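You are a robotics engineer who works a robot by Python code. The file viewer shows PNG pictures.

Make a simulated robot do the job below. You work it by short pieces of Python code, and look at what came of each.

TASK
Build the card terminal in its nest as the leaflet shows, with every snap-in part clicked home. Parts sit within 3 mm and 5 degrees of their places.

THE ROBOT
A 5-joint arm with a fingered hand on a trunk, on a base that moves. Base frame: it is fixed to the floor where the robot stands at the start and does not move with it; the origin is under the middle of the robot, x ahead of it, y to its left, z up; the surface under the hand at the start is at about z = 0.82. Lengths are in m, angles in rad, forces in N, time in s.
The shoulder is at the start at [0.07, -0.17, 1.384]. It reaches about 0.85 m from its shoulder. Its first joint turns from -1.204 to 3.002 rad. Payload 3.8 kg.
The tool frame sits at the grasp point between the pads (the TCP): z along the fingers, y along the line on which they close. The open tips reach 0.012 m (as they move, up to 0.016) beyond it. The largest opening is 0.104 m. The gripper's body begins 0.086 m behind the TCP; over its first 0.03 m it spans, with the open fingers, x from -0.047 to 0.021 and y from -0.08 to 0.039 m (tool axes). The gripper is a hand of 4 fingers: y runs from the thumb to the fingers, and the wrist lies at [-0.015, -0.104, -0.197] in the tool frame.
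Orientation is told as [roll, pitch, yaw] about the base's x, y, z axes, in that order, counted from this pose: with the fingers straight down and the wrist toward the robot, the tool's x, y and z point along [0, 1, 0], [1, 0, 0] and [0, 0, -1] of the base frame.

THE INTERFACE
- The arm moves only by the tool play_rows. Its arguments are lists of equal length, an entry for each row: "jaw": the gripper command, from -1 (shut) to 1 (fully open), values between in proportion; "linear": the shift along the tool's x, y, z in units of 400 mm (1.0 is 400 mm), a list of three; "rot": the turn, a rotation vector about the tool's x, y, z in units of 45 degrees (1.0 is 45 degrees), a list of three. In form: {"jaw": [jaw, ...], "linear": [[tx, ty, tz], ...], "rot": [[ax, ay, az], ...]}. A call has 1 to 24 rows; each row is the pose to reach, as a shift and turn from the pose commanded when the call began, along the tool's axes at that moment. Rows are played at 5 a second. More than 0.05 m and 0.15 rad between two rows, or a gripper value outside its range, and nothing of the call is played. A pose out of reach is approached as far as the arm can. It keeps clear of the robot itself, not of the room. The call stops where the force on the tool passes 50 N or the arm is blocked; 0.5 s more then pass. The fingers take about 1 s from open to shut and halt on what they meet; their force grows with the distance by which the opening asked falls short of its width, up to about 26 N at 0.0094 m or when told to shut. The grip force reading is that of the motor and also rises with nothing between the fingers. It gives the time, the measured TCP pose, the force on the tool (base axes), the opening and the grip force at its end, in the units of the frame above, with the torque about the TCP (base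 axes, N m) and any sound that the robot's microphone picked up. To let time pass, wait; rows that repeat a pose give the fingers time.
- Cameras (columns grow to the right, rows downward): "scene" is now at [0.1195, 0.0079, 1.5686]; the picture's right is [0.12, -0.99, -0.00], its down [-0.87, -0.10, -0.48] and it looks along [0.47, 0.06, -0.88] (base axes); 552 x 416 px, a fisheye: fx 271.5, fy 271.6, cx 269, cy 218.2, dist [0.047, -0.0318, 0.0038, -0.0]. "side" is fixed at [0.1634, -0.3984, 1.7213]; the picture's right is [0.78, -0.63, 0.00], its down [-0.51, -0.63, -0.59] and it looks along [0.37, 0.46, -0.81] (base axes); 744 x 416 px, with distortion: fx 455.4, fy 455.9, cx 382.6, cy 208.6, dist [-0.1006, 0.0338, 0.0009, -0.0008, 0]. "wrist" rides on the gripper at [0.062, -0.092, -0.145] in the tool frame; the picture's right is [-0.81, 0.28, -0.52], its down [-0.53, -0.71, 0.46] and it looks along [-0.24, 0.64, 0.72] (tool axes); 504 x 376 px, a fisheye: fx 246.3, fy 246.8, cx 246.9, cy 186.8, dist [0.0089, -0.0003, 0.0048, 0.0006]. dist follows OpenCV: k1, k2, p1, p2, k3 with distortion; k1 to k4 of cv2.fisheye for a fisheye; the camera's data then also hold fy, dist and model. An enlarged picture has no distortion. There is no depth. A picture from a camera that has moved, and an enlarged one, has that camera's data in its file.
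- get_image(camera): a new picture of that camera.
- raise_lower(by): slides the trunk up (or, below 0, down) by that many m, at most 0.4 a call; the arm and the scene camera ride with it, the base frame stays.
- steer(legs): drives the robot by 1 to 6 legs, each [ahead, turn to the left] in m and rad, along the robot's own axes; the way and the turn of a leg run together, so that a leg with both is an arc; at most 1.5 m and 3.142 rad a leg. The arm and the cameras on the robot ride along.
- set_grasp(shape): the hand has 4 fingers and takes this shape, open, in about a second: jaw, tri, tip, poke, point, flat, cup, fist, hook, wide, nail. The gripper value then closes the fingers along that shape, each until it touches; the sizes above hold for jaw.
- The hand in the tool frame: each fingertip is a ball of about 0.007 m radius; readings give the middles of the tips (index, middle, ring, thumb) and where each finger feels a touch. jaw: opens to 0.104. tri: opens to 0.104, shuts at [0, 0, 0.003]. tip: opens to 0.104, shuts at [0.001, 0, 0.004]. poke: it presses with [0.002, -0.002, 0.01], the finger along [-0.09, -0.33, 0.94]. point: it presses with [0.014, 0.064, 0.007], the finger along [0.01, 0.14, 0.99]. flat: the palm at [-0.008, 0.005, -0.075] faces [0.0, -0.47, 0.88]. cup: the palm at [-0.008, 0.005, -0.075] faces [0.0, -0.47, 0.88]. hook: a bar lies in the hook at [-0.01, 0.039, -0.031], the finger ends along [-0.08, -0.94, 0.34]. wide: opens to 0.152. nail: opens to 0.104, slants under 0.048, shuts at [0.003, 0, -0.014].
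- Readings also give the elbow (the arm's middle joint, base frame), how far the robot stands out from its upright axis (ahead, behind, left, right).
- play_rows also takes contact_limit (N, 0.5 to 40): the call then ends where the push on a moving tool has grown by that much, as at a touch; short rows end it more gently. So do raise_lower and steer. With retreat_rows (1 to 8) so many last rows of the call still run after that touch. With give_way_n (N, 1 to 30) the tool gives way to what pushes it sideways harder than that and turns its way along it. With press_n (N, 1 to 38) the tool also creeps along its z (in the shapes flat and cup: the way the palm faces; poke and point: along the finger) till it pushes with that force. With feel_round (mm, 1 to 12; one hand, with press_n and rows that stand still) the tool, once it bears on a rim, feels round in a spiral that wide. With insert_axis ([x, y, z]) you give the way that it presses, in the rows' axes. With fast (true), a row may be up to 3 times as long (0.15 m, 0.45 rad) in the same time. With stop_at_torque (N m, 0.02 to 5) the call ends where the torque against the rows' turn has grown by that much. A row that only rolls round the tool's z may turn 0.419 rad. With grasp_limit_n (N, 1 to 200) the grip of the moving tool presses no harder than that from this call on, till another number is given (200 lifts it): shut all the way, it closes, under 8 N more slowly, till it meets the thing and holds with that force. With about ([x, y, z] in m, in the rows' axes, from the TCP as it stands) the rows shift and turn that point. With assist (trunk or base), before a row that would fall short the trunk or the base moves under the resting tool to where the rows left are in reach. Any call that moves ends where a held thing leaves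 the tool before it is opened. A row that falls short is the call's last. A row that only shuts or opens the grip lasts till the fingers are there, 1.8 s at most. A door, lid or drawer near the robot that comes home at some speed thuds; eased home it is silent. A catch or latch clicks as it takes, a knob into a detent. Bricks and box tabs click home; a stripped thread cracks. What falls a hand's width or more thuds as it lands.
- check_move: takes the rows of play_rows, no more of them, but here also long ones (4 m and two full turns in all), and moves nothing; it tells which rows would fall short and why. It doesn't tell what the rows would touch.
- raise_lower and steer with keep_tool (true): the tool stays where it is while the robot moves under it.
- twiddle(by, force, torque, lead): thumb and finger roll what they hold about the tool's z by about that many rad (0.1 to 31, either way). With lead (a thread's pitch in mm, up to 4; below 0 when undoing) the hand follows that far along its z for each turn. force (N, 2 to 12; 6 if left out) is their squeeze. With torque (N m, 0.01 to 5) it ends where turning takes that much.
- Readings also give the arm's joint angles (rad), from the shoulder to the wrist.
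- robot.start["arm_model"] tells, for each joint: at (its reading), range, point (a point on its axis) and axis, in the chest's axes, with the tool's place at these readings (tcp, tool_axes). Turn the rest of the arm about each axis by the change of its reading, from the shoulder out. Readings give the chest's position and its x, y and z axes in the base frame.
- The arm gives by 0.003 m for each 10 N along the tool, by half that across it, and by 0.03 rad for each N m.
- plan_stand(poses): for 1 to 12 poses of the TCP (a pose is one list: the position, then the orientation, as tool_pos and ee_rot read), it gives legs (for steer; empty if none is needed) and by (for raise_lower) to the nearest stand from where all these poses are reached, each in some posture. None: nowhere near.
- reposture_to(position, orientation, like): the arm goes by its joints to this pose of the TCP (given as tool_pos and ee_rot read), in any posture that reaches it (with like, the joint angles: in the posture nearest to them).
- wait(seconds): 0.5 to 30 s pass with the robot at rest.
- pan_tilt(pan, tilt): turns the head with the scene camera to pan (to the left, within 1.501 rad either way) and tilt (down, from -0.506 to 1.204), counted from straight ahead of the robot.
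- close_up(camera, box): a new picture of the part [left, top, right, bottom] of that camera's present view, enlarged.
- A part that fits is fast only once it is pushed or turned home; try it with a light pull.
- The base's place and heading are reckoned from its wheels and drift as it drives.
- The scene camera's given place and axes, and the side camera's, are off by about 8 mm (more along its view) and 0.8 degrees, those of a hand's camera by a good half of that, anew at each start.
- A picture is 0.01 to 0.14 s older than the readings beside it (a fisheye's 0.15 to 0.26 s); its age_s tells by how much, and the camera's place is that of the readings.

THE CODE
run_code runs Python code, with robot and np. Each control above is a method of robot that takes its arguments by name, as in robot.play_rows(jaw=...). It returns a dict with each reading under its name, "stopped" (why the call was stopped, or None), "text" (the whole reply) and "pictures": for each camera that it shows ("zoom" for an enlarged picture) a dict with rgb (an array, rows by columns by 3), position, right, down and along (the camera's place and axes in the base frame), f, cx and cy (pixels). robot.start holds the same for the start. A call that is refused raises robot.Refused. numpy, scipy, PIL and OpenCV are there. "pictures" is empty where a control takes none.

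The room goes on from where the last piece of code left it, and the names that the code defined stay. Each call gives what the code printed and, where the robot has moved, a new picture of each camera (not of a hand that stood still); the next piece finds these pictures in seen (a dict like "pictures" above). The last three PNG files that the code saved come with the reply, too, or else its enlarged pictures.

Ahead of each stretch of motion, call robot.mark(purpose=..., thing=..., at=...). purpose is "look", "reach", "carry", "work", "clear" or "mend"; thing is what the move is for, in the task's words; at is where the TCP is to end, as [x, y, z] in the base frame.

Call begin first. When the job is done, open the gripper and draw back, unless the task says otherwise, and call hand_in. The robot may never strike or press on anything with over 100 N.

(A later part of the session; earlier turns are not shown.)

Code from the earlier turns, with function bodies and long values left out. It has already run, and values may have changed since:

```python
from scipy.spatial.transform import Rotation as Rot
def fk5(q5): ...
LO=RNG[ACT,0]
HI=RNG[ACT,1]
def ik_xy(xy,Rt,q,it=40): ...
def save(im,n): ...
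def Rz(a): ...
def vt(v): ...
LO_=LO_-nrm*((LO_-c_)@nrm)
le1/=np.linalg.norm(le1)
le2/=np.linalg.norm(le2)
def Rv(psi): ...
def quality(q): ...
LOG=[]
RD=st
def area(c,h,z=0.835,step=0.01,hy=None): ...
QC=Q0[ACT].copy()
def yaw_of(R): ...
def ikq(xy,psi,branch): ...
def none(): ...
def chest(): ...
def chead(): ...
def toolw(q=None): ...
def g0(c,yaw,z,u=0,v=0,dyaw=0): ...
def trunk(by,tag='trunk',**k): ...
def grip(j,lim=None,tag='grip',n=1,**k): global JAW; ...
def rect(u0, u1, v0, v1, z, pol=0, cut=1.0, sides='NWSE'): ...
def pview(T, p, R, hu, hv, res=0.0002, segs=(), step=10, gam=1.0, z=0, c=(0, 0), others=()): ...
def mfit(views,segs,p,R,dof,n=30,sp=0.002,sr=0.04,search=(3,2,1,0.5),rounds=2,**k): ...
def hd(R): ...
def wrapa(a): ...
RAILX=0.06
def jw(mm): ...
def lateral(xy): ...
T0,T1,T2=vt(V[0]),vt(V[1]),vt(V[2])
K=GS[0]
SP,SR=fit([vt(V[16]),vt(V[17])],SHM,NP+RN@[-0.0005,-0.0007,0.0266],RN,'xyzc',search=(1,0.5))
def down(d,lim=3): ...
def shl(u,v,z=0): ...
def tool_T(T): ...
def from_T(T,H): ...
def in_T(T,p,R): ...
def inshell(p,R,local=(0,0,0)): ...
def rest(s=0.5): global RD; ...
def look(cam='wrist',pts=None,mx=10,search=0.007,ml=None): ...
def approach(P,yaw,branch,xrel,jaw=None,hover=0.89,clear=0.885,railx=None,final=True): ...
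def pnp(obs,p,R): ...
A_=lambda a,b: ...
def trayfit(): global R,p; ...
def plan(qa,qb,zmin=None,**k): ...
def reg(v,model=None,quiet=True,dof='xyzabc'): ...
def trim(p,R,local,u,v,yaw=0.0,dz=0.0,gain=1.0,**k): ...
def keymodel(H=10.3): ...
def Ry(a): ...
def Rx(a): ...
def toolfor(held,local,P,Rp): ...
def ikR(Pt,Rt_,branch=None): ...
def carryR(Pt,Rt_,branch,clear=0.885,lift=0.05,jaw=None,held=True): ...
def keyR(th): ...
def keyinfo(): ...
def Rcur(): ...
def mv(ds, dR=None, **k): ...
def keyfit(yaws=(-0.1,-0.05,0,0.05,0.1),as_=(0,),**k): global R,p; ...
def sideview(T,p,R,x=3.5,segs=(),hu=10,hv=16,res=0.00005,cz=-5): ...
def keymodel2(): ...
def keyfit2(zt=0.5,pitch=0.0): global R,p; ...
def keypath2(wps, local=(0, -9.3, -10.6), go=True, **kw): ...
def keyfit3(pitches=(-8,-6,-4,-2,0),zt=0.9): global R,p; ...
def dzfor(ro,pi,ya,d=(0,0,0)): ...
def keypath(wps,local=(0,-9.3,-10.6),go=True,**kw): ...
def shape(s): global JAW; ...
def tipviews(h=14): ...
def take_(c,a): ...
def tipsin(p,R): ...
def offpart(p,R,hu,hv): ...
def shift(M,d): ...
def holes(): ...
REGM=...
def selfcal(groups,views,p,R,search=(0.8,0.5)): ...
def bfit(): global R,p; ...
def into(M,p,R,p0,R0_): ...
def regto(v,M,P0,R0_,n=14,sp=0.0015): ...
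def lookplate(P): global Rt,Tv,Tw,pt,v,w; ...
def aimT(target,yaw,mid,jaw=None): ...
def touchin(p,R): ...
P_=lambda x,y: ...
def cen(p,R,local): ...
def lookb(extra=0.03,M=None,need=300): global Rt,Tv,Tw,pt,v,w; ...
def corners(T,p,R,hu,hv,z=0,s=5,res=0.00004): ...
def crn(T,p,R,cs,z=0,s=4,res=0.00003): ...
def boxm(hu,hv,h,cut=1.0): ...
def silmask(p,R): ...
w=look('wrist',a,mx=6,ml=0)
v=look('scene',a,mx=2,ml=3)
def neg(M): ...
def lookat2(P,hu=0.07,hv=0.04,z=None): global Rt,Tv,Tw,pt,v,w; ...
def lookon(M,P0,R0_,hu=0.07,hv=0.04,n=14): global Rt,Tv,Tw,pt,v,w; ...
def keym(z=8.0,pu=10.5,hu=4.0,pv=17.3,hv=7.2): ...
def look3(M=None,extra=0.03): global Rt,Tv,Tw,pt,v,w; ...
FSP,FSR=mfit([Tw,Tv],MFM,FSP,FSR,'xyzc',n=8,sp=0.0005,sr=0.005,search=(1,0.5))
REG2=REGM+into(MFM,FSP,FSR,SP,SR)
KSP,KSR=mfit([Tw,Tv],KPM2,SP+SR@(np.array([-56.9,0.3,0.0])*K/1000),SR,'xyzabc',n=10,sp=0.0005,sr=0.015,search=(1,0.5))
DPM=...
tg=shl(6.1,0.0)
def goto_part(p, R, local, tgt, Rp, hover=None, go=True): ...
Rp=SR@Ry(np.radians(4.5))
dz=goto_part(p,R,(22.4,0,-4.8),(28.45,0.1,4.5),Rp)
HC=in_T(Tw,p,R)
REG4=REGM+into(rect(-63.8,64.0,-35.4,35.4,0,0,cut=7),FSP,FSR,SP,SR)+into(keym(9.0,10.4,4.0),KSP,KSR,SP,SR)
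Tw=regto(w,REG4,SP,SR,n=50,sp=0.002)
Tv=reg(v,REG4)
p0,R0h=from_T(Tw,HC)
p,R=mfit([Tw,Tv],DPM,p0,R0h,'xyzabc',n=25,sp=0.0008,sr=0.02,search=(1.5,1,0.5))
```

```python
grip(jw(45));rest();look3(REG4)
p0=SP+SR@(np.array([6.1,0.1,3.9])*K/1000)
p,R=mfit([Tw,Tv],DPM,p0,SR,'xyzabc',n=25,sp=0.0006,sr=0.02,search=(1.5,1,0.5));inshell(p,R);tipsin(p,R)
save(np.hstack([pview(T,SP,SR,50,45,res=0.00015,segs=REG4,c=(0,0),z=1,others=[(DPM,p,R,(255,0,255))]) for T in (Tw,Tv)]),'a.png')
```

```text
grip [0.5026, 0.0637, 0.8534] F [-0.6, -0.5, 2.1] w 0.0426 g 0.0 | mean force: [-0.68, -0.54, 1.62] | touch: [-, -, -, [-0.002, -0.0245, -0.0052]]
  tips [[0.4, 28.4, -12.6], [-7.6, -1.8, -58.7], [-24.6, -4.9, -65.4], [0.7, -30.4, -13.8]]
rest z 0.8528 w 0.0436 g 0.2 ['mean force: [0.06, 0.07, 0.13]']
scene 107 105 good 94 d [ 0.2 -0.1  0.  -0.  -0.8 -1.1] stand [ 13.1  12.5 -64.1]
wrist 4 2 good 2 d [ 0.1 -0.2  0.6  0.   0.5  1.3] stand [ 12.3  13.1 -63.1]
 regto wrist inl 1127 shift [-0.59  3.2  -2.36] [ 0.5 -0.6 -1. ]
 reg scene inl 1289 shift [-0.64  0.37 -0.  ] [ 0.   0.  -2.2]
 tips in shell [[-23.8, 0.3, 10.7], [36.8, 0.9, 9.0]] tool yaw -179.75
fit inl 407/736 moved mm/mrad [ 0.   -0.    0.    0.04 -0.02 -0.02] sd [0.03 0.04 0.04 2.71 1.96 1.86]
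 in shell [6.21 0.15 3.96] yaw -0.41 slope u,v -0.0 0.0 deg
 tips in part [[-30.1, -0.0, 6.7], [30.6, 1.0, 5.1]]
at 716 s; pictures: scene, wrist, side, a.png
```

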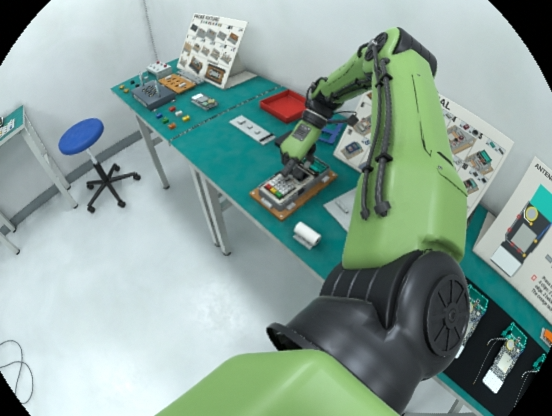

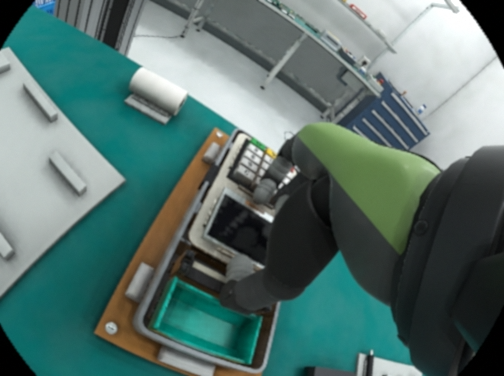

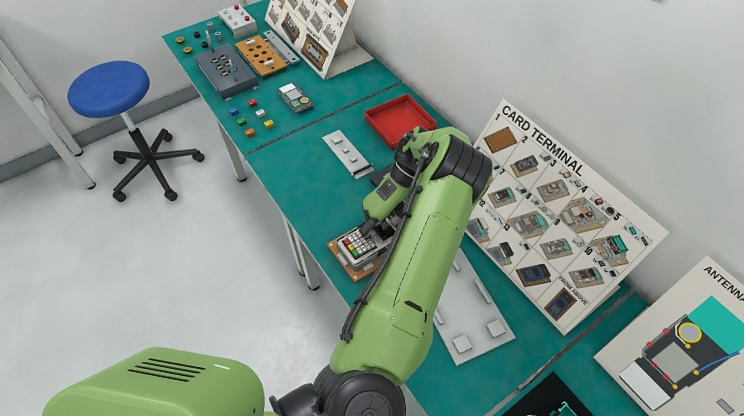

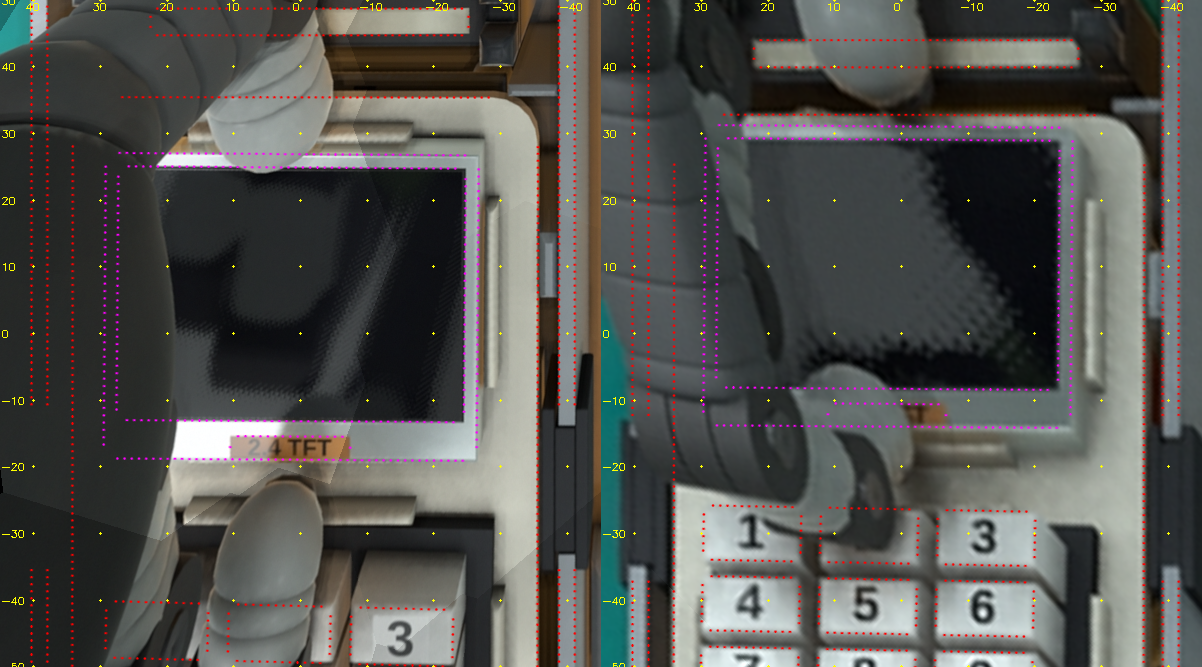

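```python
DSP,DSR=p.copy(),R.copy()
robot.mark(purpose='work',thing='display',at=[float(x) for x in toolw()[0]+[0,0,0.004]])
mv([(0,0,4.0),(0,0,7.5)],step=0.004)
grip(-1,9)
r=down(0.008,11);r=rest()
none()
```

```text
tilt max 4.7 3 rows
path [0.504, 0.0626, 0.8603] F [-0.3, 0.2, 1.2] w 0.0439 g 0.1 
  dq [-1. -4. -1.  0.  0.] chest z 1.1505
grip [0.504, 0.0625, 0.86] F [0.4, 0.0, -0.1] w 0.0 g 0.0 | mean force: [0.1, 0.02, -0.1]
  tips [[4.3, 3.9, -13.3], [-8.2, -4.3, -48.5], [-25.2, -6.3, -55.9], [3.0, -8.7, -14.7]]
trunk [0.5025, 0.0621, 0.8533] F [-0.4, -0.3, 0.5] w 0.0 g 9.2 
  chest z 1.1405 moved -0.0100 dq [ 1. -4. -5.  5.  0.]
rest z 0.8532 w 0.0 g 8.8 ['mean force: [0.04, 0.17, 1.28]']
at 721 s; pictures: scene, wrist, side
```

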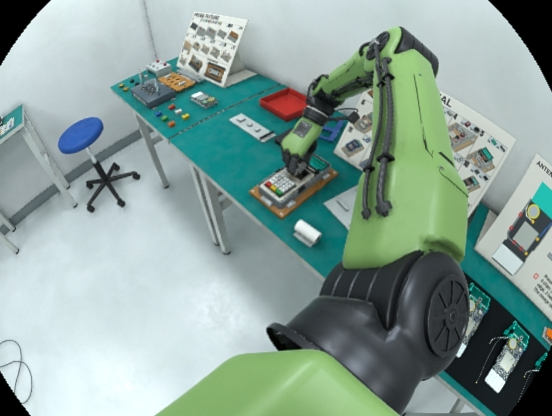

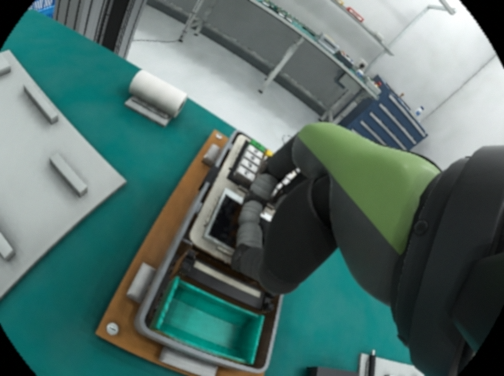

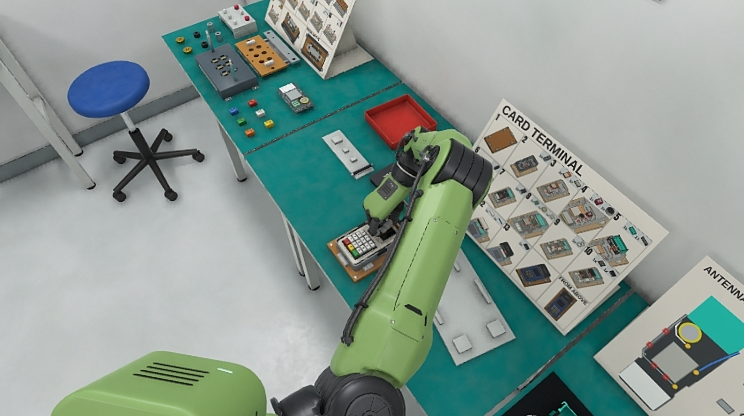

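```python
r=down(0.005,12);r=rest()
none()
```

```text
trunk [0.5033, 0.063, 0.8515] F [-0.4, -3.5, 11.3] w 0.0 g 9.0 
  chest z 1.1356 moved -0.0049 dq [ 5. -2. -8. 12.  5.]
rest z 0.8515 w 0.0 g 9.1 ['mean force: [0.25, -2.05, 10.79]']
at 723 s; pictures: scene, wrist, side
```

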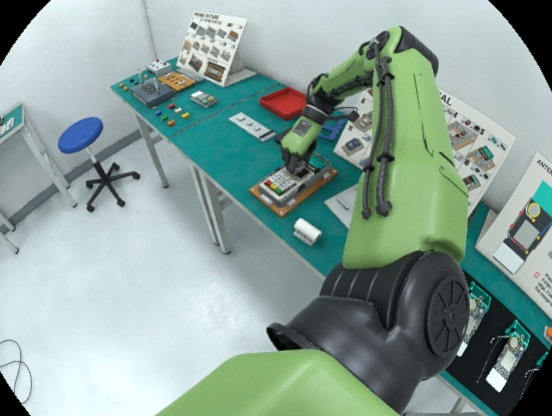

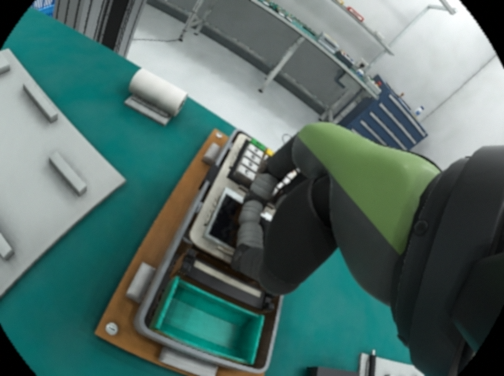

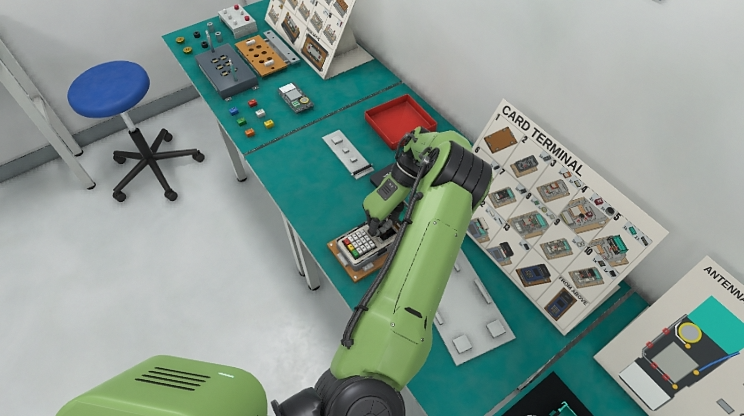

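```python
for i,(t,r) in enumerate(LOG):
    if 'snap' in r.get('text','') or 'click' in r.get('text',''):
        print(i,t,r['time'],r['ft_force'],r.get('stopped'),[l for l in r['text'].split('\n') if 'heard' in l],'| prev',LOG[i-1][0],LOG[i-1][1]['ft_force'],'| chest dz',round(r['chest position'][2]-LOG[i-1][1]['chest position'][2],4),'tool dz',round(r['tool_pos'][2]-LOG[i-1][1]['tool_pos'][2],4))
none()
```

```text
52 trunk 102.5 [0.8, -1.0, 2.3] the force on the tool changed by as much as was asked; the commanded pose is now the measured one ['heard: snap'] | prev path [-0.3, 0.2, 0.0] | chest dz -0.0096 tool dz -0.0074
79 trunk 168.8 [-0.2, -1.3, 10.4] None ['heard: snap'] | prev grip [0.2, -0.2, 0.5] | chest dz -0.0097 tool dz -0.008
109 trunk 213.3 [0.8, -1.4, 11.5] None ['heard: snap'] | prev path [0.0, -0.1, 0.6] | chest dz -0.0088 tool dz -0.0069
128 trunk 237.9 [-0.3, -0.4, 5.0] the force on the tool changed by as much as was asked; the commanded pose is now the measured one ['heard: snap'] | prev grip [0.0, -0.8, -0.4] | chest dz -0.009 tool dz -0.0039
161 trunk 284.3 [-0.4, 0.1, 3.3] the force on the tool changed by as much as was asked; the commanded pose is now the measured one ['heard: snap'] | prev wait [-0.2, 0.4, 0.0] | chest dz -0.0068 tool dz -0.0052
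199 trunk 337.1 [-1.3, -0.9, 2.1] the force on the tool changed by as much as was asked; the commanded pose is now the measured one ['heard: snap'] | prev grip [-0.7, -0.3, 0.0] | chest dz -0.0114 tool dz -0.0037
341 nudge 514.0 [0.4, -0.4, 4.6] None ['heard: snap'] | prev wait [-0.1, 0.1, 0.2] | chest dz -0.0021 tool dz -0.0008
374 trunk 551.2 [-0.6, -2.0, 12.7] None ['heard: snap'] | prev grip [-0.3, 0.2, -0.5] | chest dz -0.0079 tool dz -0.0049
418 trunk 603.1 [0.9, -1.6, 2.8] None ['heard: snap'] | prev wait [-0.2, 0.1, 0.1] | chest dz -0.0092 tool dz -0.0071
444 trunk 631.1 [-0.7, -2.4, 0.2] the force on the tool changed by as much as was asked; the commanded pose is now the measured one ['heard: snap'] | prev path [0.7, 0.4, -0.6] | chest dz -0.012 tool dz -0.0086
at 723 s; pictures: none, as the robot has not moved
```

```python
CVP,y_=g0((0.765,0.122),194,0.831,-6.5,0.5,2.3);CVR=Rz(y_);print(CVP,np.degrees(y_),lateral(CVP),RAILX,chest()[0],np.degrees(chead()))
s_=look('side',area(CVP,0.08,hy=0.06,z=0.83,step=0.02),mx=6);Ts=vt(s_)
ims=[pview(T,CVP,CVR,80,55,res=0.0002) for T in (T0,T1)]
save(np.hstack(ims),'a.png');print([(T[0]['position']-CVP)@CVR for T in (T0,T1)])
print(LO,HI)
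```

```text
[0.7772 0.1238 0.8287] 196.42139423385507 -0.7039435581804492 0.06 [ 0.0409 -0.3405  1.1357] 86.2100959314309
[array([ 0.6661, -0.062 ,  0.75  ]), array([0.7357, 0.3256, 0.8921])]
[-1.1519 -0.4014  0.0349 -2.0071 -3.002 ] [2.9671 2.5656 2.5133 2.0071 3.002 ]
at 723 s; pictures: a.png
```

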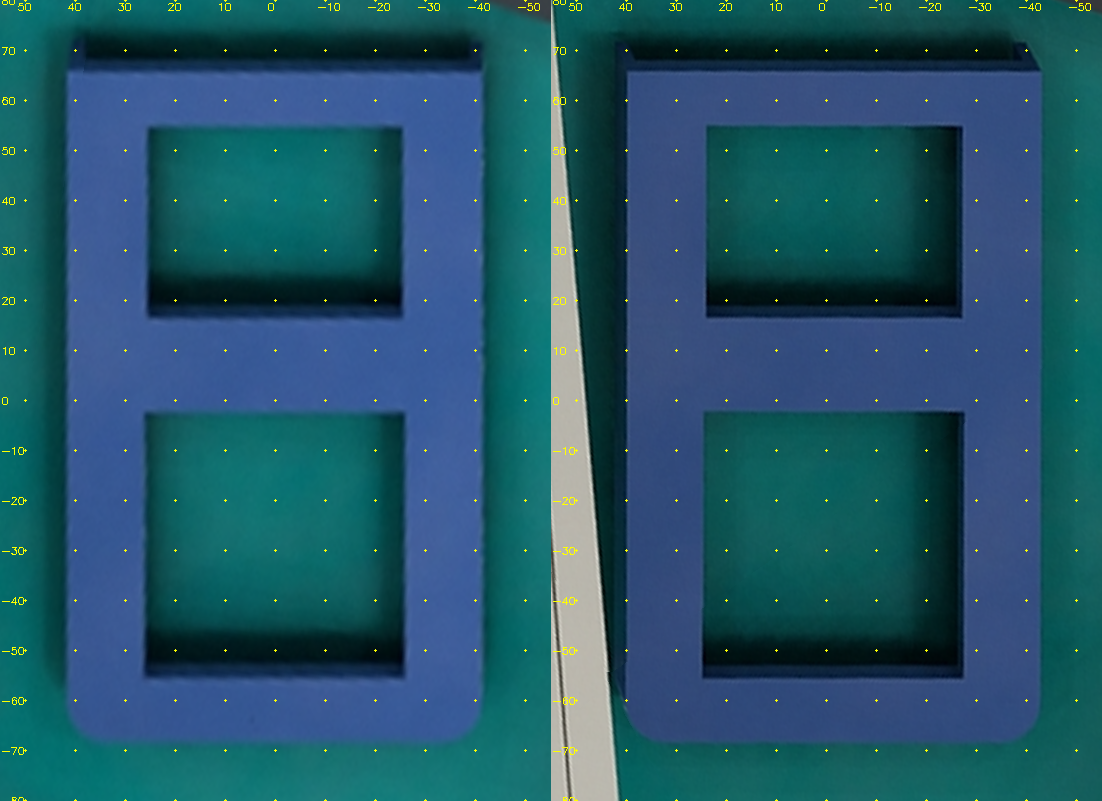

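```python
seeds=[np.array(s) for s in ([-0.1,0.65,1.6,-1.55,1.6],[-0.93,1.6,1.7,-0.15,1.6],[-1.05,2.1,1.2,1.1,0.8],[0.3,0.3,1.2,-1.2,2.4],[-0.3,1.0,1.0,-1.0,2.6],[-0.5,1.2,1.0,-0.5,2.2],[0.5,0.2,1.5,-1.6,0.8],[0.3,0.8,1.2,-1.5,-2.5],[0.0,0.5,1.0,1.5,-1.5],[-0.5,1.2,1.2,1.2,-1.0])]
def scan(lat,psi,xs=np.arange(-0.1,0.66,0.05),Rr=None):
    out=[]
    for x in xs:
        got=[]
        for s in seeds:
            o=ik_xy((x,lat),Rv(psi) if Rr is None else Rr,s,80)
            if o is None: continue
            q=o[0]
            if np.all(q>LO+0.02) and np.all(q<HI-0.02) and not any(np.abs(q-g).max()<0.02 for g in got): got.append(q);ql=quality(q);out.append((x,q,o[1],ql))
    return out
for psi in (-160,-70,20,110):
    print('psi',psi)
    for x,q,z,ql in scan(-0.70,np.radians(psi)): print('  x %.2f'%x,np.round(q,2),'z %.3f chest %.3f'%(z,0.83-z),'sv %.3f'%ql[0],np.round(ql[1],1),'marg %.2f'%ql[2])
none()
```

```text
psi -160
  x 0.30 [ 0.78  0.88  0.22 -1.52  1.99] z -0.433 chest 1.263 sv 0.061 [ 1.4 -2.1] marg 0.19
psi -70
  x -0.05 [-0.56  0.78  0.26  0.38  1.68] z -0.610 chest 1.440 sv 0.033 [-0.3 -1.2] marg 0.23
  x 0.00 [-0.62  0.82  0.53  0.16  1.74] z -0.615 chest 1.445 sv 0.026 [ 0.2 -1.6] marg 0.49
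  x 0.05 [-0.78  0.93  0.86 -0.08  1.9 ] z -0.588 chest 1.418 sv 0.025 [ 0.9 -1.7] marg 0.37
  x 0.10 [-1.    1.14  1.15 -0.25  2.18] z -0.539 chest 1.369 sv 0.035 [ 0.9 -1. ] marg 0.16
  x 0.55 [ 1.08  0.79  0.38 -1.03  0.59] z -0.305 chest 1.135 sv 0.022 [ 6.9 -5.3] marg 0.34
psi 20
  x -0.05 [ 2.1   1.95  0.1  -1.9  -2.24] z -0.288 chest 1.118 sv 0.032 [-1.7 -4.9] marg 0.07
  x 0.00 [-1.04  1.2   0.21  1.58  0.91] z -0.364 chest 1.194 sv 0.045 [-0.9 -3.3] marg 0.12
  x 0.05 [-1.03  1.24  0.38  1.41  0.95] z -0.392 chest 1.222 sv 0.064 [-0.3 -2.3] marg 0.13
  x 0.10 [-1.01  1.3   0.5   1.29  1.01] z -0.400 chest 1.230 sv 0.074 [-0.  -1.9] marg 0.14
  x 0.15 [-1.    1.37  0.58  1.2   1.08] z -0.396 chest 1.226 sv 0.078 [ 0.2 -1.8] marg 0.15
  x 0.20 [-0.98  1.45  0.64  1.14  1.16] z -0.382 chest 1.212 sv 0.079 [ 0.4 -1.8] marg 0.17
  x 0.25 [-0.96  1.54  0.66  1.11  1.25] z -0.357 chest 1.187 sv 0.076 [ 0.6 -1.9] marg 0.19
  x 0.30 [-0.94  1.64  0.66  1.12  1.36] z -0.319 chest 1.149 sv 0.067 [ 0.9 -2.2] marg 0.21
  x 0.35 [-0.91  1.76  0.59  1.19  1.48] z -0.260 chest 1.090 sv 0.048 [ 1.6 -3.2] marg 0.24
psi 110
at 723 s; pictures: none, as the robot has not moved
```

```python
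for lat in (-0.43,-0.66,-0.68,-0.70):
    print('lat',lat)
    for psi in ([-180,-160,-90,0,90,110,160] if lat>-0.5 else [-160,-150,-70,-60,-50]):
        o=scan(lat,np.radians(psi),xs=np.arange(0.0,0.62,0.04))
        print('  psi',psi,' '.join('%.2f(q0 %.1f,z%.2f,sv%.0f,m%.2f)'%(x,q[0],z,ql[0]*1000,ql[2]) for x,q,z,ql in o if ql[0]>0.02))
none()
```

```text
lat -0.43
  psi -180 0.44(q0 0.9,z-0.52,sv45,m0.06) 0.48(q0 0.9,z-0.45,sv30,m0.05)
  psi -160 0.20(q0 0.3,z-0.74,sv25,m0.09) 0.24(q0 0.3,z-0.72,sv27,m0.23) 0.28(q0 0.3,z-0.70,sv29,m0.37) 0.32(q0 0.4,z-0.66,sv31,m0.44) 0.36(q0 0.4,z-0.61,sv32,m0.32) 0.40(q0 0.4,z-0.54,sv29,m0.08)
  psi -90 0.12(q0 -1.1,z-0.48,sv35,m0.04) 0.16(q0 -0.9,z-0.50,sv57,m0.26) 0.20(q0 -0.7,z-0.50,sv67,m0.41) 0.24(q0 -0.6,z-0.50,sv70,m0.40) 0.28(q0 -0.4,z-0.49,sv70,m0.33) 0.32(q0 -0.3,z-0.47,sv66,m0.25) 0.36(q0 -0.1,z-0.44,sv60,m0.14)
  psi 0 0.00(q0 -0.9,z-0.66,sv72,m0.23) 0.04(q0 -0.9,z-0.65,sv74,m0.23) 0.08(q0 -0.9,z-0.64,sv76,m0.23) 0.12(q0 -0.9,z-0.62,sv77,m0.23) 0.16(q0 -0.9,z-0.60,sv78,m0.23) 0.20(q0 -0.9,z-0.57,sv77,m0.23) 0.24(q0 -0.9,z-0.54,sv77,m0.23) 0.28(q0 -0.9,z-0.51,sv77,m0.23) 0.32(q0 -0.9,z-0.47,sv79,m0.23) 0.36(q0 -0.9,z-0.44,sv83,m0.23) 0.40(q0 -0.9,z-0.41,sv90,m0.23) 0.44(q0 -0.9,z-0.39,sv98,m0.23) 0.48(q0 -0.9,z-0.36,sv107,m0.23) 0.52(q0 -0.9,z-0.33,sv113,m0.23) 0.56(q0 -0.9,z-0.30,sv109,m0.23) 0.60(q0 -0.9,z-0.26,sv98,m0.16)
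  psi 90 0.40(q0 -1.1,z-0.35,sv109,m0.08) 0.44(q0 -1.0,z-0.29,sv92,m0.17) 0.48(q0 -0.8,z-0.17,sv40,m0.26)
  psi 110 0.44(q0 -1.1,z-0.30,sv90,m0.03) 0.48(q0 -1.0,z-0.18,sv36,m0.16)
  psi 160 
lat -0.66
  psi -160 0.32(q0 0.7,z-0.48,sv65,m0.18) 0.36(q0 0.8,z-0.40,sv37,m0.23)
  psi -150 0.28(q0 0.6,z-0.55,sv67,m0.04) 0.32(q0 0.7,z-0.51,sv64,m0.23) 0.36(q0 0.7,z-0.45,sv50,m0.39)
  psi -70 0.00(q0 -0.3,z-0.66,sv24,m0.12) 0.12(q0 -1.0,z-0.56,sv21,m0.20) 0.52(q0 0.9,z-0.47,sv33,m0.18) 0.56(q0 0.9,z-0.38,sv36,m0.42)
  psi -60 0.00(q0 -0.4,z-0.65,sv32,m0.20) 0.04(q0 -0.5,z-0.66,sv25,m0.40) 0.08(q0 -0.6,z-0.64,sv20,m0.60) 0.12(q0 -0.7,z-0.60,sv21,m0.43) 0.16(q0 -0.9,z-0.55,sv32,m0.23) 0.20(q0 -1.1,z-0.51,sv43,m0.08)
  psi -50 0.00(q0 -0.5,z-0.63,sv42,m0.29) 0.04(q0 -0.6,z-0.64,sv38,m0.47) 0.08(q0 -0.6,z-0.63,sv35,m0.53) 0.12(q0 -0.7,z-0.60,sv35,m0.45) 0.16(q0 -0.8,z-0.56,sv40,m0.34) 0.20(q0 -0.9,z-0.53,sv48,m0.23) 0.24(q0 -1.0,z-0.49,sv56,m0.12) 0.28(q0 -1.1,z-0.47,sv63,m0.03)
lat -0.68
  psi -160 0.28(q0 0.8,z-0.49,sv75,m0.03) 0.32(q0 0.8,z-0.44,sv59,m0.24)
  psi -150 0.28(q0 0.7,z-0.52,sv71,m0.05) 0.32(q0 0.7,z-0.48,sv64,m0.24) 0.36(q0 0.7,z-0.40,sv39,m0.31)
  psi -70 0.00(q0 -0.5,z-0.64,sv23,m0.33) 0.12(q0 -1.0,z-0.54,sv31,m0.13) 0.52(q0 1.0,z-0.43,sv38,m0.09) 0.56(q0 1.0,z-0.33,sv27,m0.40)
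  psi -60 0.00(q0 -0.5,z-0.63,sv34,m0.32) 0.04(q0 -0.6,z-0.63,sv29,m0.53) 0.08(q0 -0.7,z-0.61,sv27,m0.47) 0.12(q0 -0.8,z-0.57,sv32,m0.33) 0.16(q0 -1.0,z-0.53,sv41,m0.18) 0.20(q0 -1.1,z-0.50,sv50,m0.06)
  psi -50 0.00(q0 -0.6,z-0.61,sv47,m0.35) 0.04(q0 -0.6,z-0.61,sv43,m0.52) 0.08(q0 -0.7,z-0.60,sv42,m0.46) 0.12(q0 -0.8,z-0.58,sv44,m0.38) 0.16(q0 -0.9,z-0.54,sv49,m0.29) 0.20(q0 -1.0,z-0.51,sv56,m0.20) 0.24(q0 -1.0,z-0.48,sv62,m0.11) 0.28(q0 -1.1,z-0.46,sv68,m0.03)
lat -0.7
  psi -160 0.28(q0 0.8,z-0.46,sv71,m0.08) 0.32(q0 0.8,z-0.40,sv45,m0.32)
  psi -150 0.28(q0 0.7,z-0.49,sv73,m0.07) 0.32(q0 0.7,z-0.45,sv61,m0.28)
  psi -70 0.00(q0 -0.6,z-0.62,sv26,m0.49) 0.04(q0 -0.7,z-0.60,sv24,m0.41) 0.08(q0 -0.9,z-0.56,sv30,m0.24) 0.12(q0 -1.1,z-0.52,sv40,m0.08) 0.52(q0 1.1,z-0.39,sv45,m0.06)
  psi -60 0.00(q0 -0.6,z-0.61,sv39,m0.41) 0.04(q0 -0.7,z-0.60,sv36,m0.48) 0.08(q0 -0.8,z-0.58,sv36,m0.38) 0.12(q0 -0.9,z-0.55,sv41,m0.26) 0.16(q0 -1.0,z-0.52,sv49,m0.15) 0.20(q0 -1.1,z-0.49,sv56,m0.04) 0.56(q0 1.3,z-0.29,sv37,m0.04)
  psi -50 0.00(q0 -0.7,z-0.59,sv53,m0.39) 0.04(q0 -0.7,z-0.59,sv50,m0.46) 0.08(q0 -0.7,z-0.58,sv50,m0.41) 0.12(q0 -0.8,z-0.55,sv52,m0.34) 0.16(q0 -0.9,z-0.53,sv57,m0.26) 0.20(q0 -1.0,z-0.50,sv63,m0.18) 0.24(q0 -1.1,z-0.47,sv69,m0.10) 0.28(q0 -1.1,z-0.45,sv74,m0.02)
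at 723 s; pictures: none, as the robot has not moved
```

```python
CVP[2]=0.8315
CVM=rect(-68.3,66.0,-41.4,41.4,0,0,cut=8)+rect(16.6,54.8,-25.6,25.6,0,0,1.0)+rect(-55.5,-2.3,-26.1,26.1,0,0,1.0)
CVP=CVP+CVR@np.array([0.0024,-0.0002,0])
gp=CVP+CVR@np.array([0.00715*K,0,0]);yaw=hd(CVR)+np.pi;lat=lateral(gp);print(gp,lat,np.degrees(wrapa(yaw-chead())))
qb=ikq((0.115,lat),wrapa(yaw-chead()),'fan');print(qb,quality(qb),fk5(qb)[0])
Q=plan(QC,qb)
for q in Q:
    p_,R_,pts,_=fk5(q);print(np.round(q,2),np.round(p_,3),'tilt %.1f'%np.degrees(np.arccos(-R_[2,2])),'yaw %.0f'%np.degrees(yaw_of(R_)))
print(np.round(fk5(qb)[2],3)); print(LO_,le1,le2)
none()
```

```text
[0.7679 0.1212 0.8315] -0.6948574480981752 -69.78870169757585
[-1.0374  1.1883  1.2135 -0.2969  2.2404] (np.float64(0.03617464407729363), array([ 0.8781, -0.8011]), np.float64(0.11452264420105163)) [ 0.115  -0.6949 -0.5308]
[-1.01  2.14  1.18  1.29  0.78] [ 0.415 -0.449 -0.289] tilt 4.7 yaw 91
[-1.01  2.07  1.17  1.16  0.87] [ 0.415 -0.48  -0.311] tilt 0.8 yaw 80
[-1.    1.98  1.18  1.04  0.97] [ 0.405 -0.503 -0.331] tilt 0.1 yaw 68
[-0.98  1.88  1.19  0.93  1.07] [ 0.393 -0.525 -0.351] tilt 0.1 yaw 56
[-0.97  1.79  1.19  0.82  1.17] [ 0.38  -0.548 -0.37 ] tilt 0.1 yaw 43
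[-0.95  1.71  1.19  0.7   1.26] [ 0.367 -0.57  -0.39 ] tilt 0.1 yaw 31
[-0.94  1.63  1.19  0.58  1.36] [ 0.351 -0.593 -0.408] tilt 0.1 yaw 19
[-0.93  1.56  1.19  0.46  1.46] [ 0.334 -0.615 -0.427] tilt 0.2 yaw 7
[-0.93  1.49  1.18  0.34  1.56] [ 0.313 -0.636 -0.444] tilt 0.2 yaw -5
[-0.93  1.43  1.18  0.22  1.67] [ 0.289 -0.655 -0.461] tilt 0.3 yaw -17
[-0.93  1.38  1.18  0.1   1.78] [ 0.261 -0.671 -0.478] tilt 0.4 yaw -28
[-0.95  1.33  1.18 -0.01  1.89] [ 0.23  -0.683 -0.493] tilt 0.4 yaw -40
[-0.97  1.28  1.19 -0.12  2.01] [ 0.194 -0.691 -0.507] tilt 0.4 yaw -50
[-1.    1.23  1.2  -0.21  2.12] [ 0.156 -0.695 -0.52 ] tilt 0.3 yaw -60
code279:8: RuntimeWarning: invalid value encountered in arccos
  p_,R_,pts,_=fk5(q);print(np.round(q,2),np.round(p_,3),'tilt %.1f'%np.degrees(np.arccos(-R_[2,2])),'yaw %.0f'%np.degrees(yaw_of(R_)))
[-1.04  1.19  1.21 -0.3   2.24] [ 0.115 -0.695 -0.531] tilt nan yaw -70
[[ 0.07  -0.1    0.   ]
 [ 0.07  -0.169  0.   ]
 [-0.024 -0.484 -0.09 ]
 [ 0.065 -0.602 -0.334]
 [ 0.076 -0.633 -0.377]]
[0.6806 0.0381 0.8277] [-0.0596 -0.9982  0.0001] [-0.5029  0.0299 -0.8638]
at 723 s; pictures: none, as the robot has not moved
```

```python
robot.mark(purpose='reach',thing='front cover',at=[float(x) for x in gp])
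approach(gp,yaw,'fan',0.115,jaw=jw(33),hover=0.852,clear=0.868)
lookat2(CVP,0.075,0.05)
p,R=mfit([Tw,Tv],CVM,CVP,CVR,'xyzc',n=20,sp=0.0015,sr=0.01,search=(2,1,0.5));print(p-CVP,np.degrees(hd(R)));tipsin(p,R)
save(np.hstack([pview(T,p,R,80,55,res=0.00018,segs=CVM) for T in (Tw,Tv)]),'a.png');print([(T[0]['position']-p)@R for T in (Tw,Tv)])
```

```text
trunk [0.5024, 0.0617, 1.1173] F [-0.3, -0.1, 0.4] w 0.0 g 9.6 
  chest z 1.406 moved 0.2703 dq [ 1. -4. -3.  7.  1.]
drive 0.380 turn 0.017 lat 0.005
steer [0.4923, 0.4624, 1.118] F [0.4, -0.3, 0.1] w 0.0 g 9.5 
  odo [0.0513, 0.0421, 1.59] chest [0.0511, 0.0392, 1.4051] q [-1.007, 2.14, 0.0, 1.176, 0.0, 1.304, 0.785]
rest z 1.1181 w 0.0 g 9.2 ['mean force: [-0.18, 0.04, 0.09]']
fix 170 162 166 good 158 stand [  9.9   1.7 -66.1] chest [0.0631 0.0392 1.4064] heading 87.3
23 rows; min [ 0.1149 -0.7007 -0.5232] max [ 0.4173 -0.4556 -0.2931] tilt 3.6
goal rel [ 0.1149 -0.7002] psi -70.9 [-1.0778  1.2253  1.2208 -0.2987  2.3082] z 0.883 zmin 0.883 slope [ 0.7808 -0.7266]
arm [0.7481, 0.1665, 0.8813] F [-0.2, -0.4, -0.1] w 0.0327 g 0.1 
  dq [-4. -0. -1.  6.  5.] chest z 1.4063
trunk [0.748, 0.168, 0.8522] F [0.0, 0.2, 1.5] w 0.0327 g 0.2 
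  chest z 1.3774 moved -0.0289 dq [ 12. -14. -10.   9. -16.]
rest z 0.8519 w 0.0327 g 0.2 ['mean force: [0.26, 0.24, -0.28]']
scene 108 109 good 106 d [ 0.4  0.4 -0.3  0.   0.7  1. ] stand [ 10.4   1.  -66.1]
wrist 1 14 good 14 d [-0.3 -0.6 -0.2 -0.5  0.2 -1.3] stand [  8.8   1.5 -65.4]
fit inl 648/1480 moved mm/mrad [ 0. -0.  0.  0.  0. -0.] sd [0.05 0.03 0.08 0.53]
[-0.0006 -0.0005  0.0006] -163.597029208703
 tips in part [[-14.0, -0.7, 33.3], [33.3, -0.3, 34.3]]
[array([ 0.0993, -0.0583,  0.1652]), array([ 0.6147, -0.1923,  0.7474])]
at 737 s; pictures: scene, wrist, side, a.png
```

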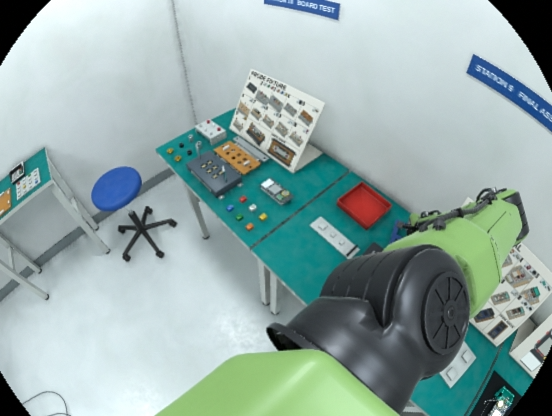

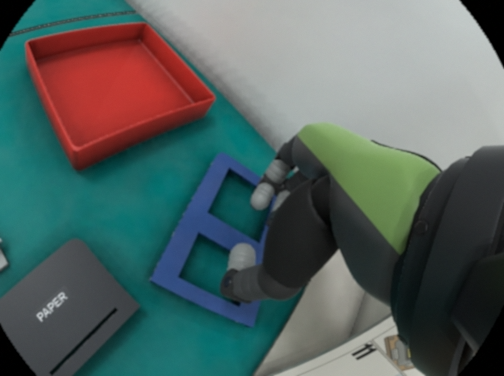

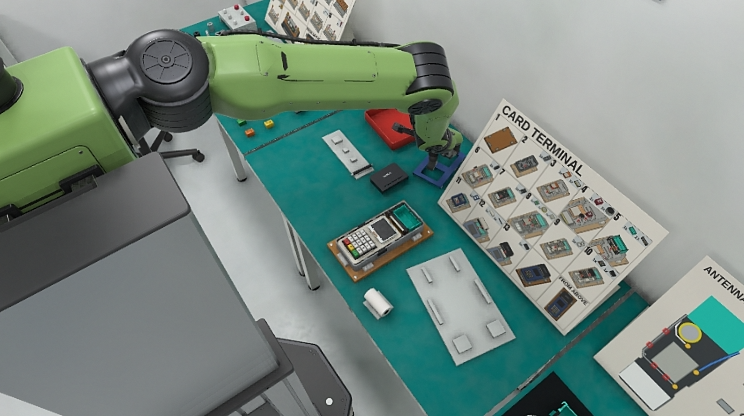

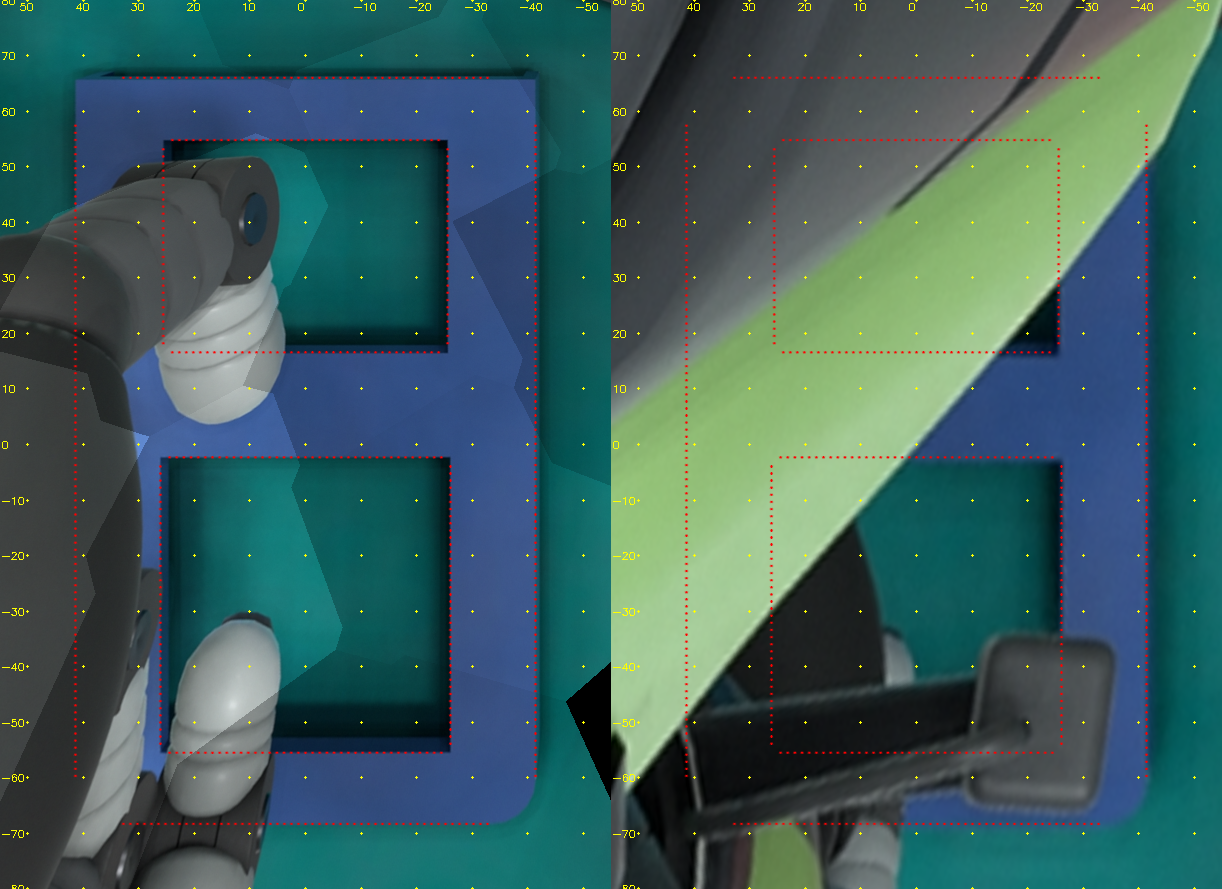

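```python
CVM=[(a*0.996,b*0.996,c) for a,b,c in CVM]
CVP,CVR=mfit([Tw],CVM,p,R,'xyzc',n=8,sp=0.0005,sr=0.005,search=(1,0.5));print(CVP);tipsin(CVP,CVR)
gp=CVP+CVR@np.array([0.00712*K,0,0])
z=aimT(gp,hd(CVR)+np.pi,(2.0,-0.6,-14.2));zt=CVP[2]+0.0056
r=down(z-zt,2.5);rest()
w=look('wrist',area(CVP,0.075,hy=0.05,z=CVP[2],step=0.018),mx=14,ml=4);Tw=regto(w,CVM,CVP,CVR);pt,Rt=tool_T(Tw);tipsin(CVP,CVR)
save(pview(Tw,CVP,CVR,75,50,res=0.00018,segs=CVM),'a.png')
```

```text
fit inl 471/734 moved mm/mrad [ 0.  0. -0.  0.  0. -0.] sd [0.05 0.03 0.08 0.57]
[0.7738 0.1229 0.8328]
 tips in part [[-14.4, -0.5, 32.7], [32.9, -0.0, 33.6]]
nudge [2.27 0.17] yaw -0.09 dz 2.09
nudge [0.7494, 0.1675, 0.8527] F [0.0, -0.2, 0.7] w 0.0327 g 0.1 
  dq [ 11. -14.  -8.   8. -17.]
trunk [0.7506, 0.1664, 0.8243] F [-0.3, -0.6, 0.6] w 0.0327 g 0.1 
  chest z 1.3475 moved -0.0298 dq [ 4. -7. -5.  8. -8.]
rest z 0.8244 w 0.0327 g 0.1 ['mean force: [0.05, -0.14, 0.21]']
wrist 14 16 good 16 d [-0.5  0.7 -0.8  0.4 -0.4 -0.6] stand [  8.2   2.2 -65.7]
 regto wrist inl 406 shift [0.26 0.03 0.23] [-0.   0.1 -0.8]
 tips in part [[-16.7, -0.2, 5.8], [30.6, 0.2, 6.9]]
at 740 s; pictures: scene, wrist, side, a.png
```

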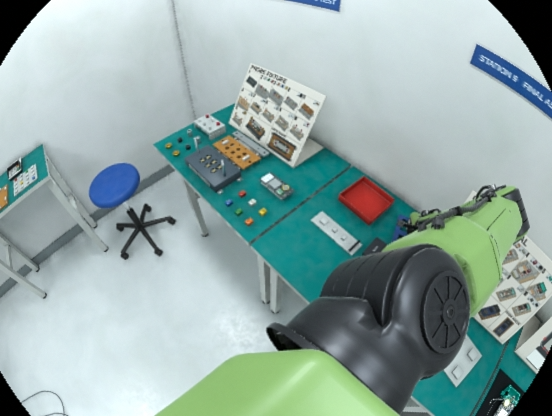

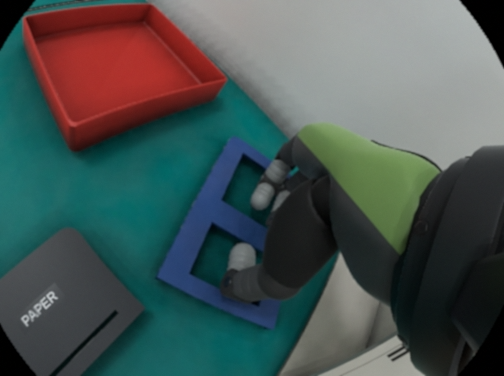

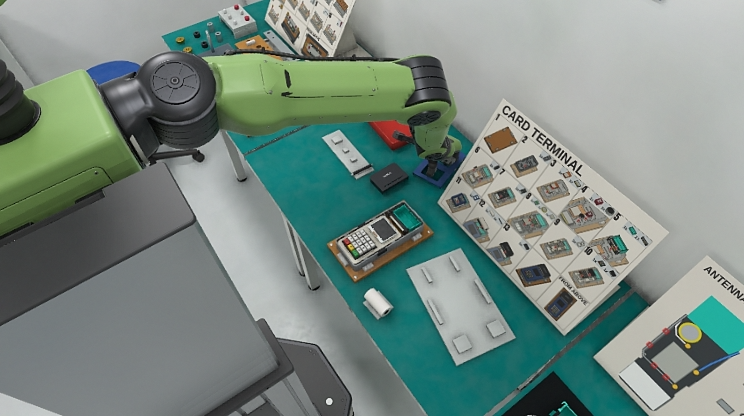

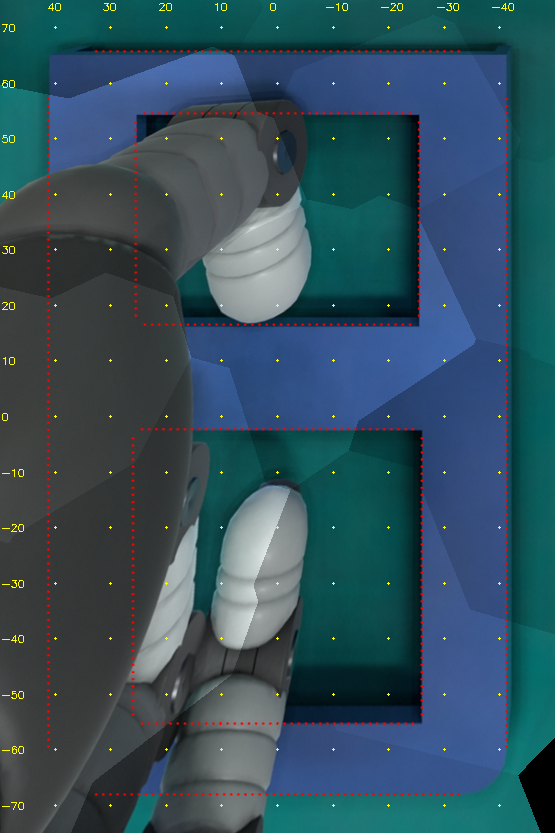

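```python
grip(-1,9);rest()
w=look('wrist',area(CVP,0.075,hy=0.05,z=CVP[2],step=0.018),mx=14,ml=3);Tw=regto(w,CVM,CVP,CVR);pt,Rt=tool_T(Tw);tipsin(CVP,CVR);touchin(CVP,CVR)
HC=in_T(Tw,CVP,CVR);offpart(CVP,CVR,0.08,0.052)
assert sum(t is not None for t in RD['touch'])>=2
tg=shl(-27.9+7.1,0.0)
robot.mark(purpose='carry',thing='front cover',at=[float(tg[0]),float(tg[1]),float(SP[2]+0.002)])
r=trunk(0.014);r=rest();print(np.round(np.array(RD['fingertips'])[[0,3]]*1000,1))
w=look('wrist',area(CVP,0.075,hy=0.05,z=CVP[2]+0.014,step=0.018),mx=14,ml=3);Tw=vt(w);pt,Rt=tool_T(Tw);p0,R0h=from_T(Tw,HC)
p,R=mfit([Tw],CVM,p0,R0h,'xyzabc',n=15,sp=0.0008,sr=0.02,search=(1.5,1,0.5));print(p-CVP,np.degrees(Rot.from_matrix(R).as_euler('ZYX')));tipsin(p,R)
save(pview(Tw,p,R,80,55,res=0.00018,segs=CVM),'a.png')
```

```text
grip [0.7509, 0.1664, 0.8246] F [0.1, 0.4, 1.0] w 0.0001 g 8.9 | mean force: [0.04, 0.13, 0.51]
  tips [[4.8, 7.3, -13.6], [-8.8, -3.1, -49.3], [-25.2, -6.8, -56.1], [2.2, -4.1, -14.9]]
rest z 0.8246 w 0.0001 g 8.6 ['mean force: [0.61, 0.21, 1.15]']
wrist 14 16 good 16 d [-0.5  0.8 -0.9  0.4 -0.4 -0.6] stand [  8.4   2.2 -65.6]
 regto wrist inl 472 shift [ 2.29 -0.07 -0.03] [ 0.1 -0.1  1.1]
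 tips in part [[-3.0, -3.0, 5.7], [8.3, -0.4, 7.0]]
Traceback (most recent call last):
  File "code282", line 2, in <module>
    w=look('wrist',area(CVP,0.075,hy=0.05,z=CVP[2],step=0.018),mx=14,ml=3);Tw=regto(w,CVM,CVP,CVR);pt,Rt=tool_T(Tw);tipsin(CVP,CVR);touchin(CVP,CVR)
                                                                                                                                    ~~~~~~~^^^^^^^^^
  File "code191", line 3, in touchin
    def touchin(p,R): print(' touches in part',[None if t is None else np.round((pt+Rt@np.array(t)-p)@R/K*1000,1).tolist() for t in RD['touch']])
                                                                                                                                    ~~^^^^^^^^^
KeyError: 'touch'
at 744 s; pictures: scene, wrist, side, 4883_zoom.png, 4884_zoom.png, 4885_zoom.png
```

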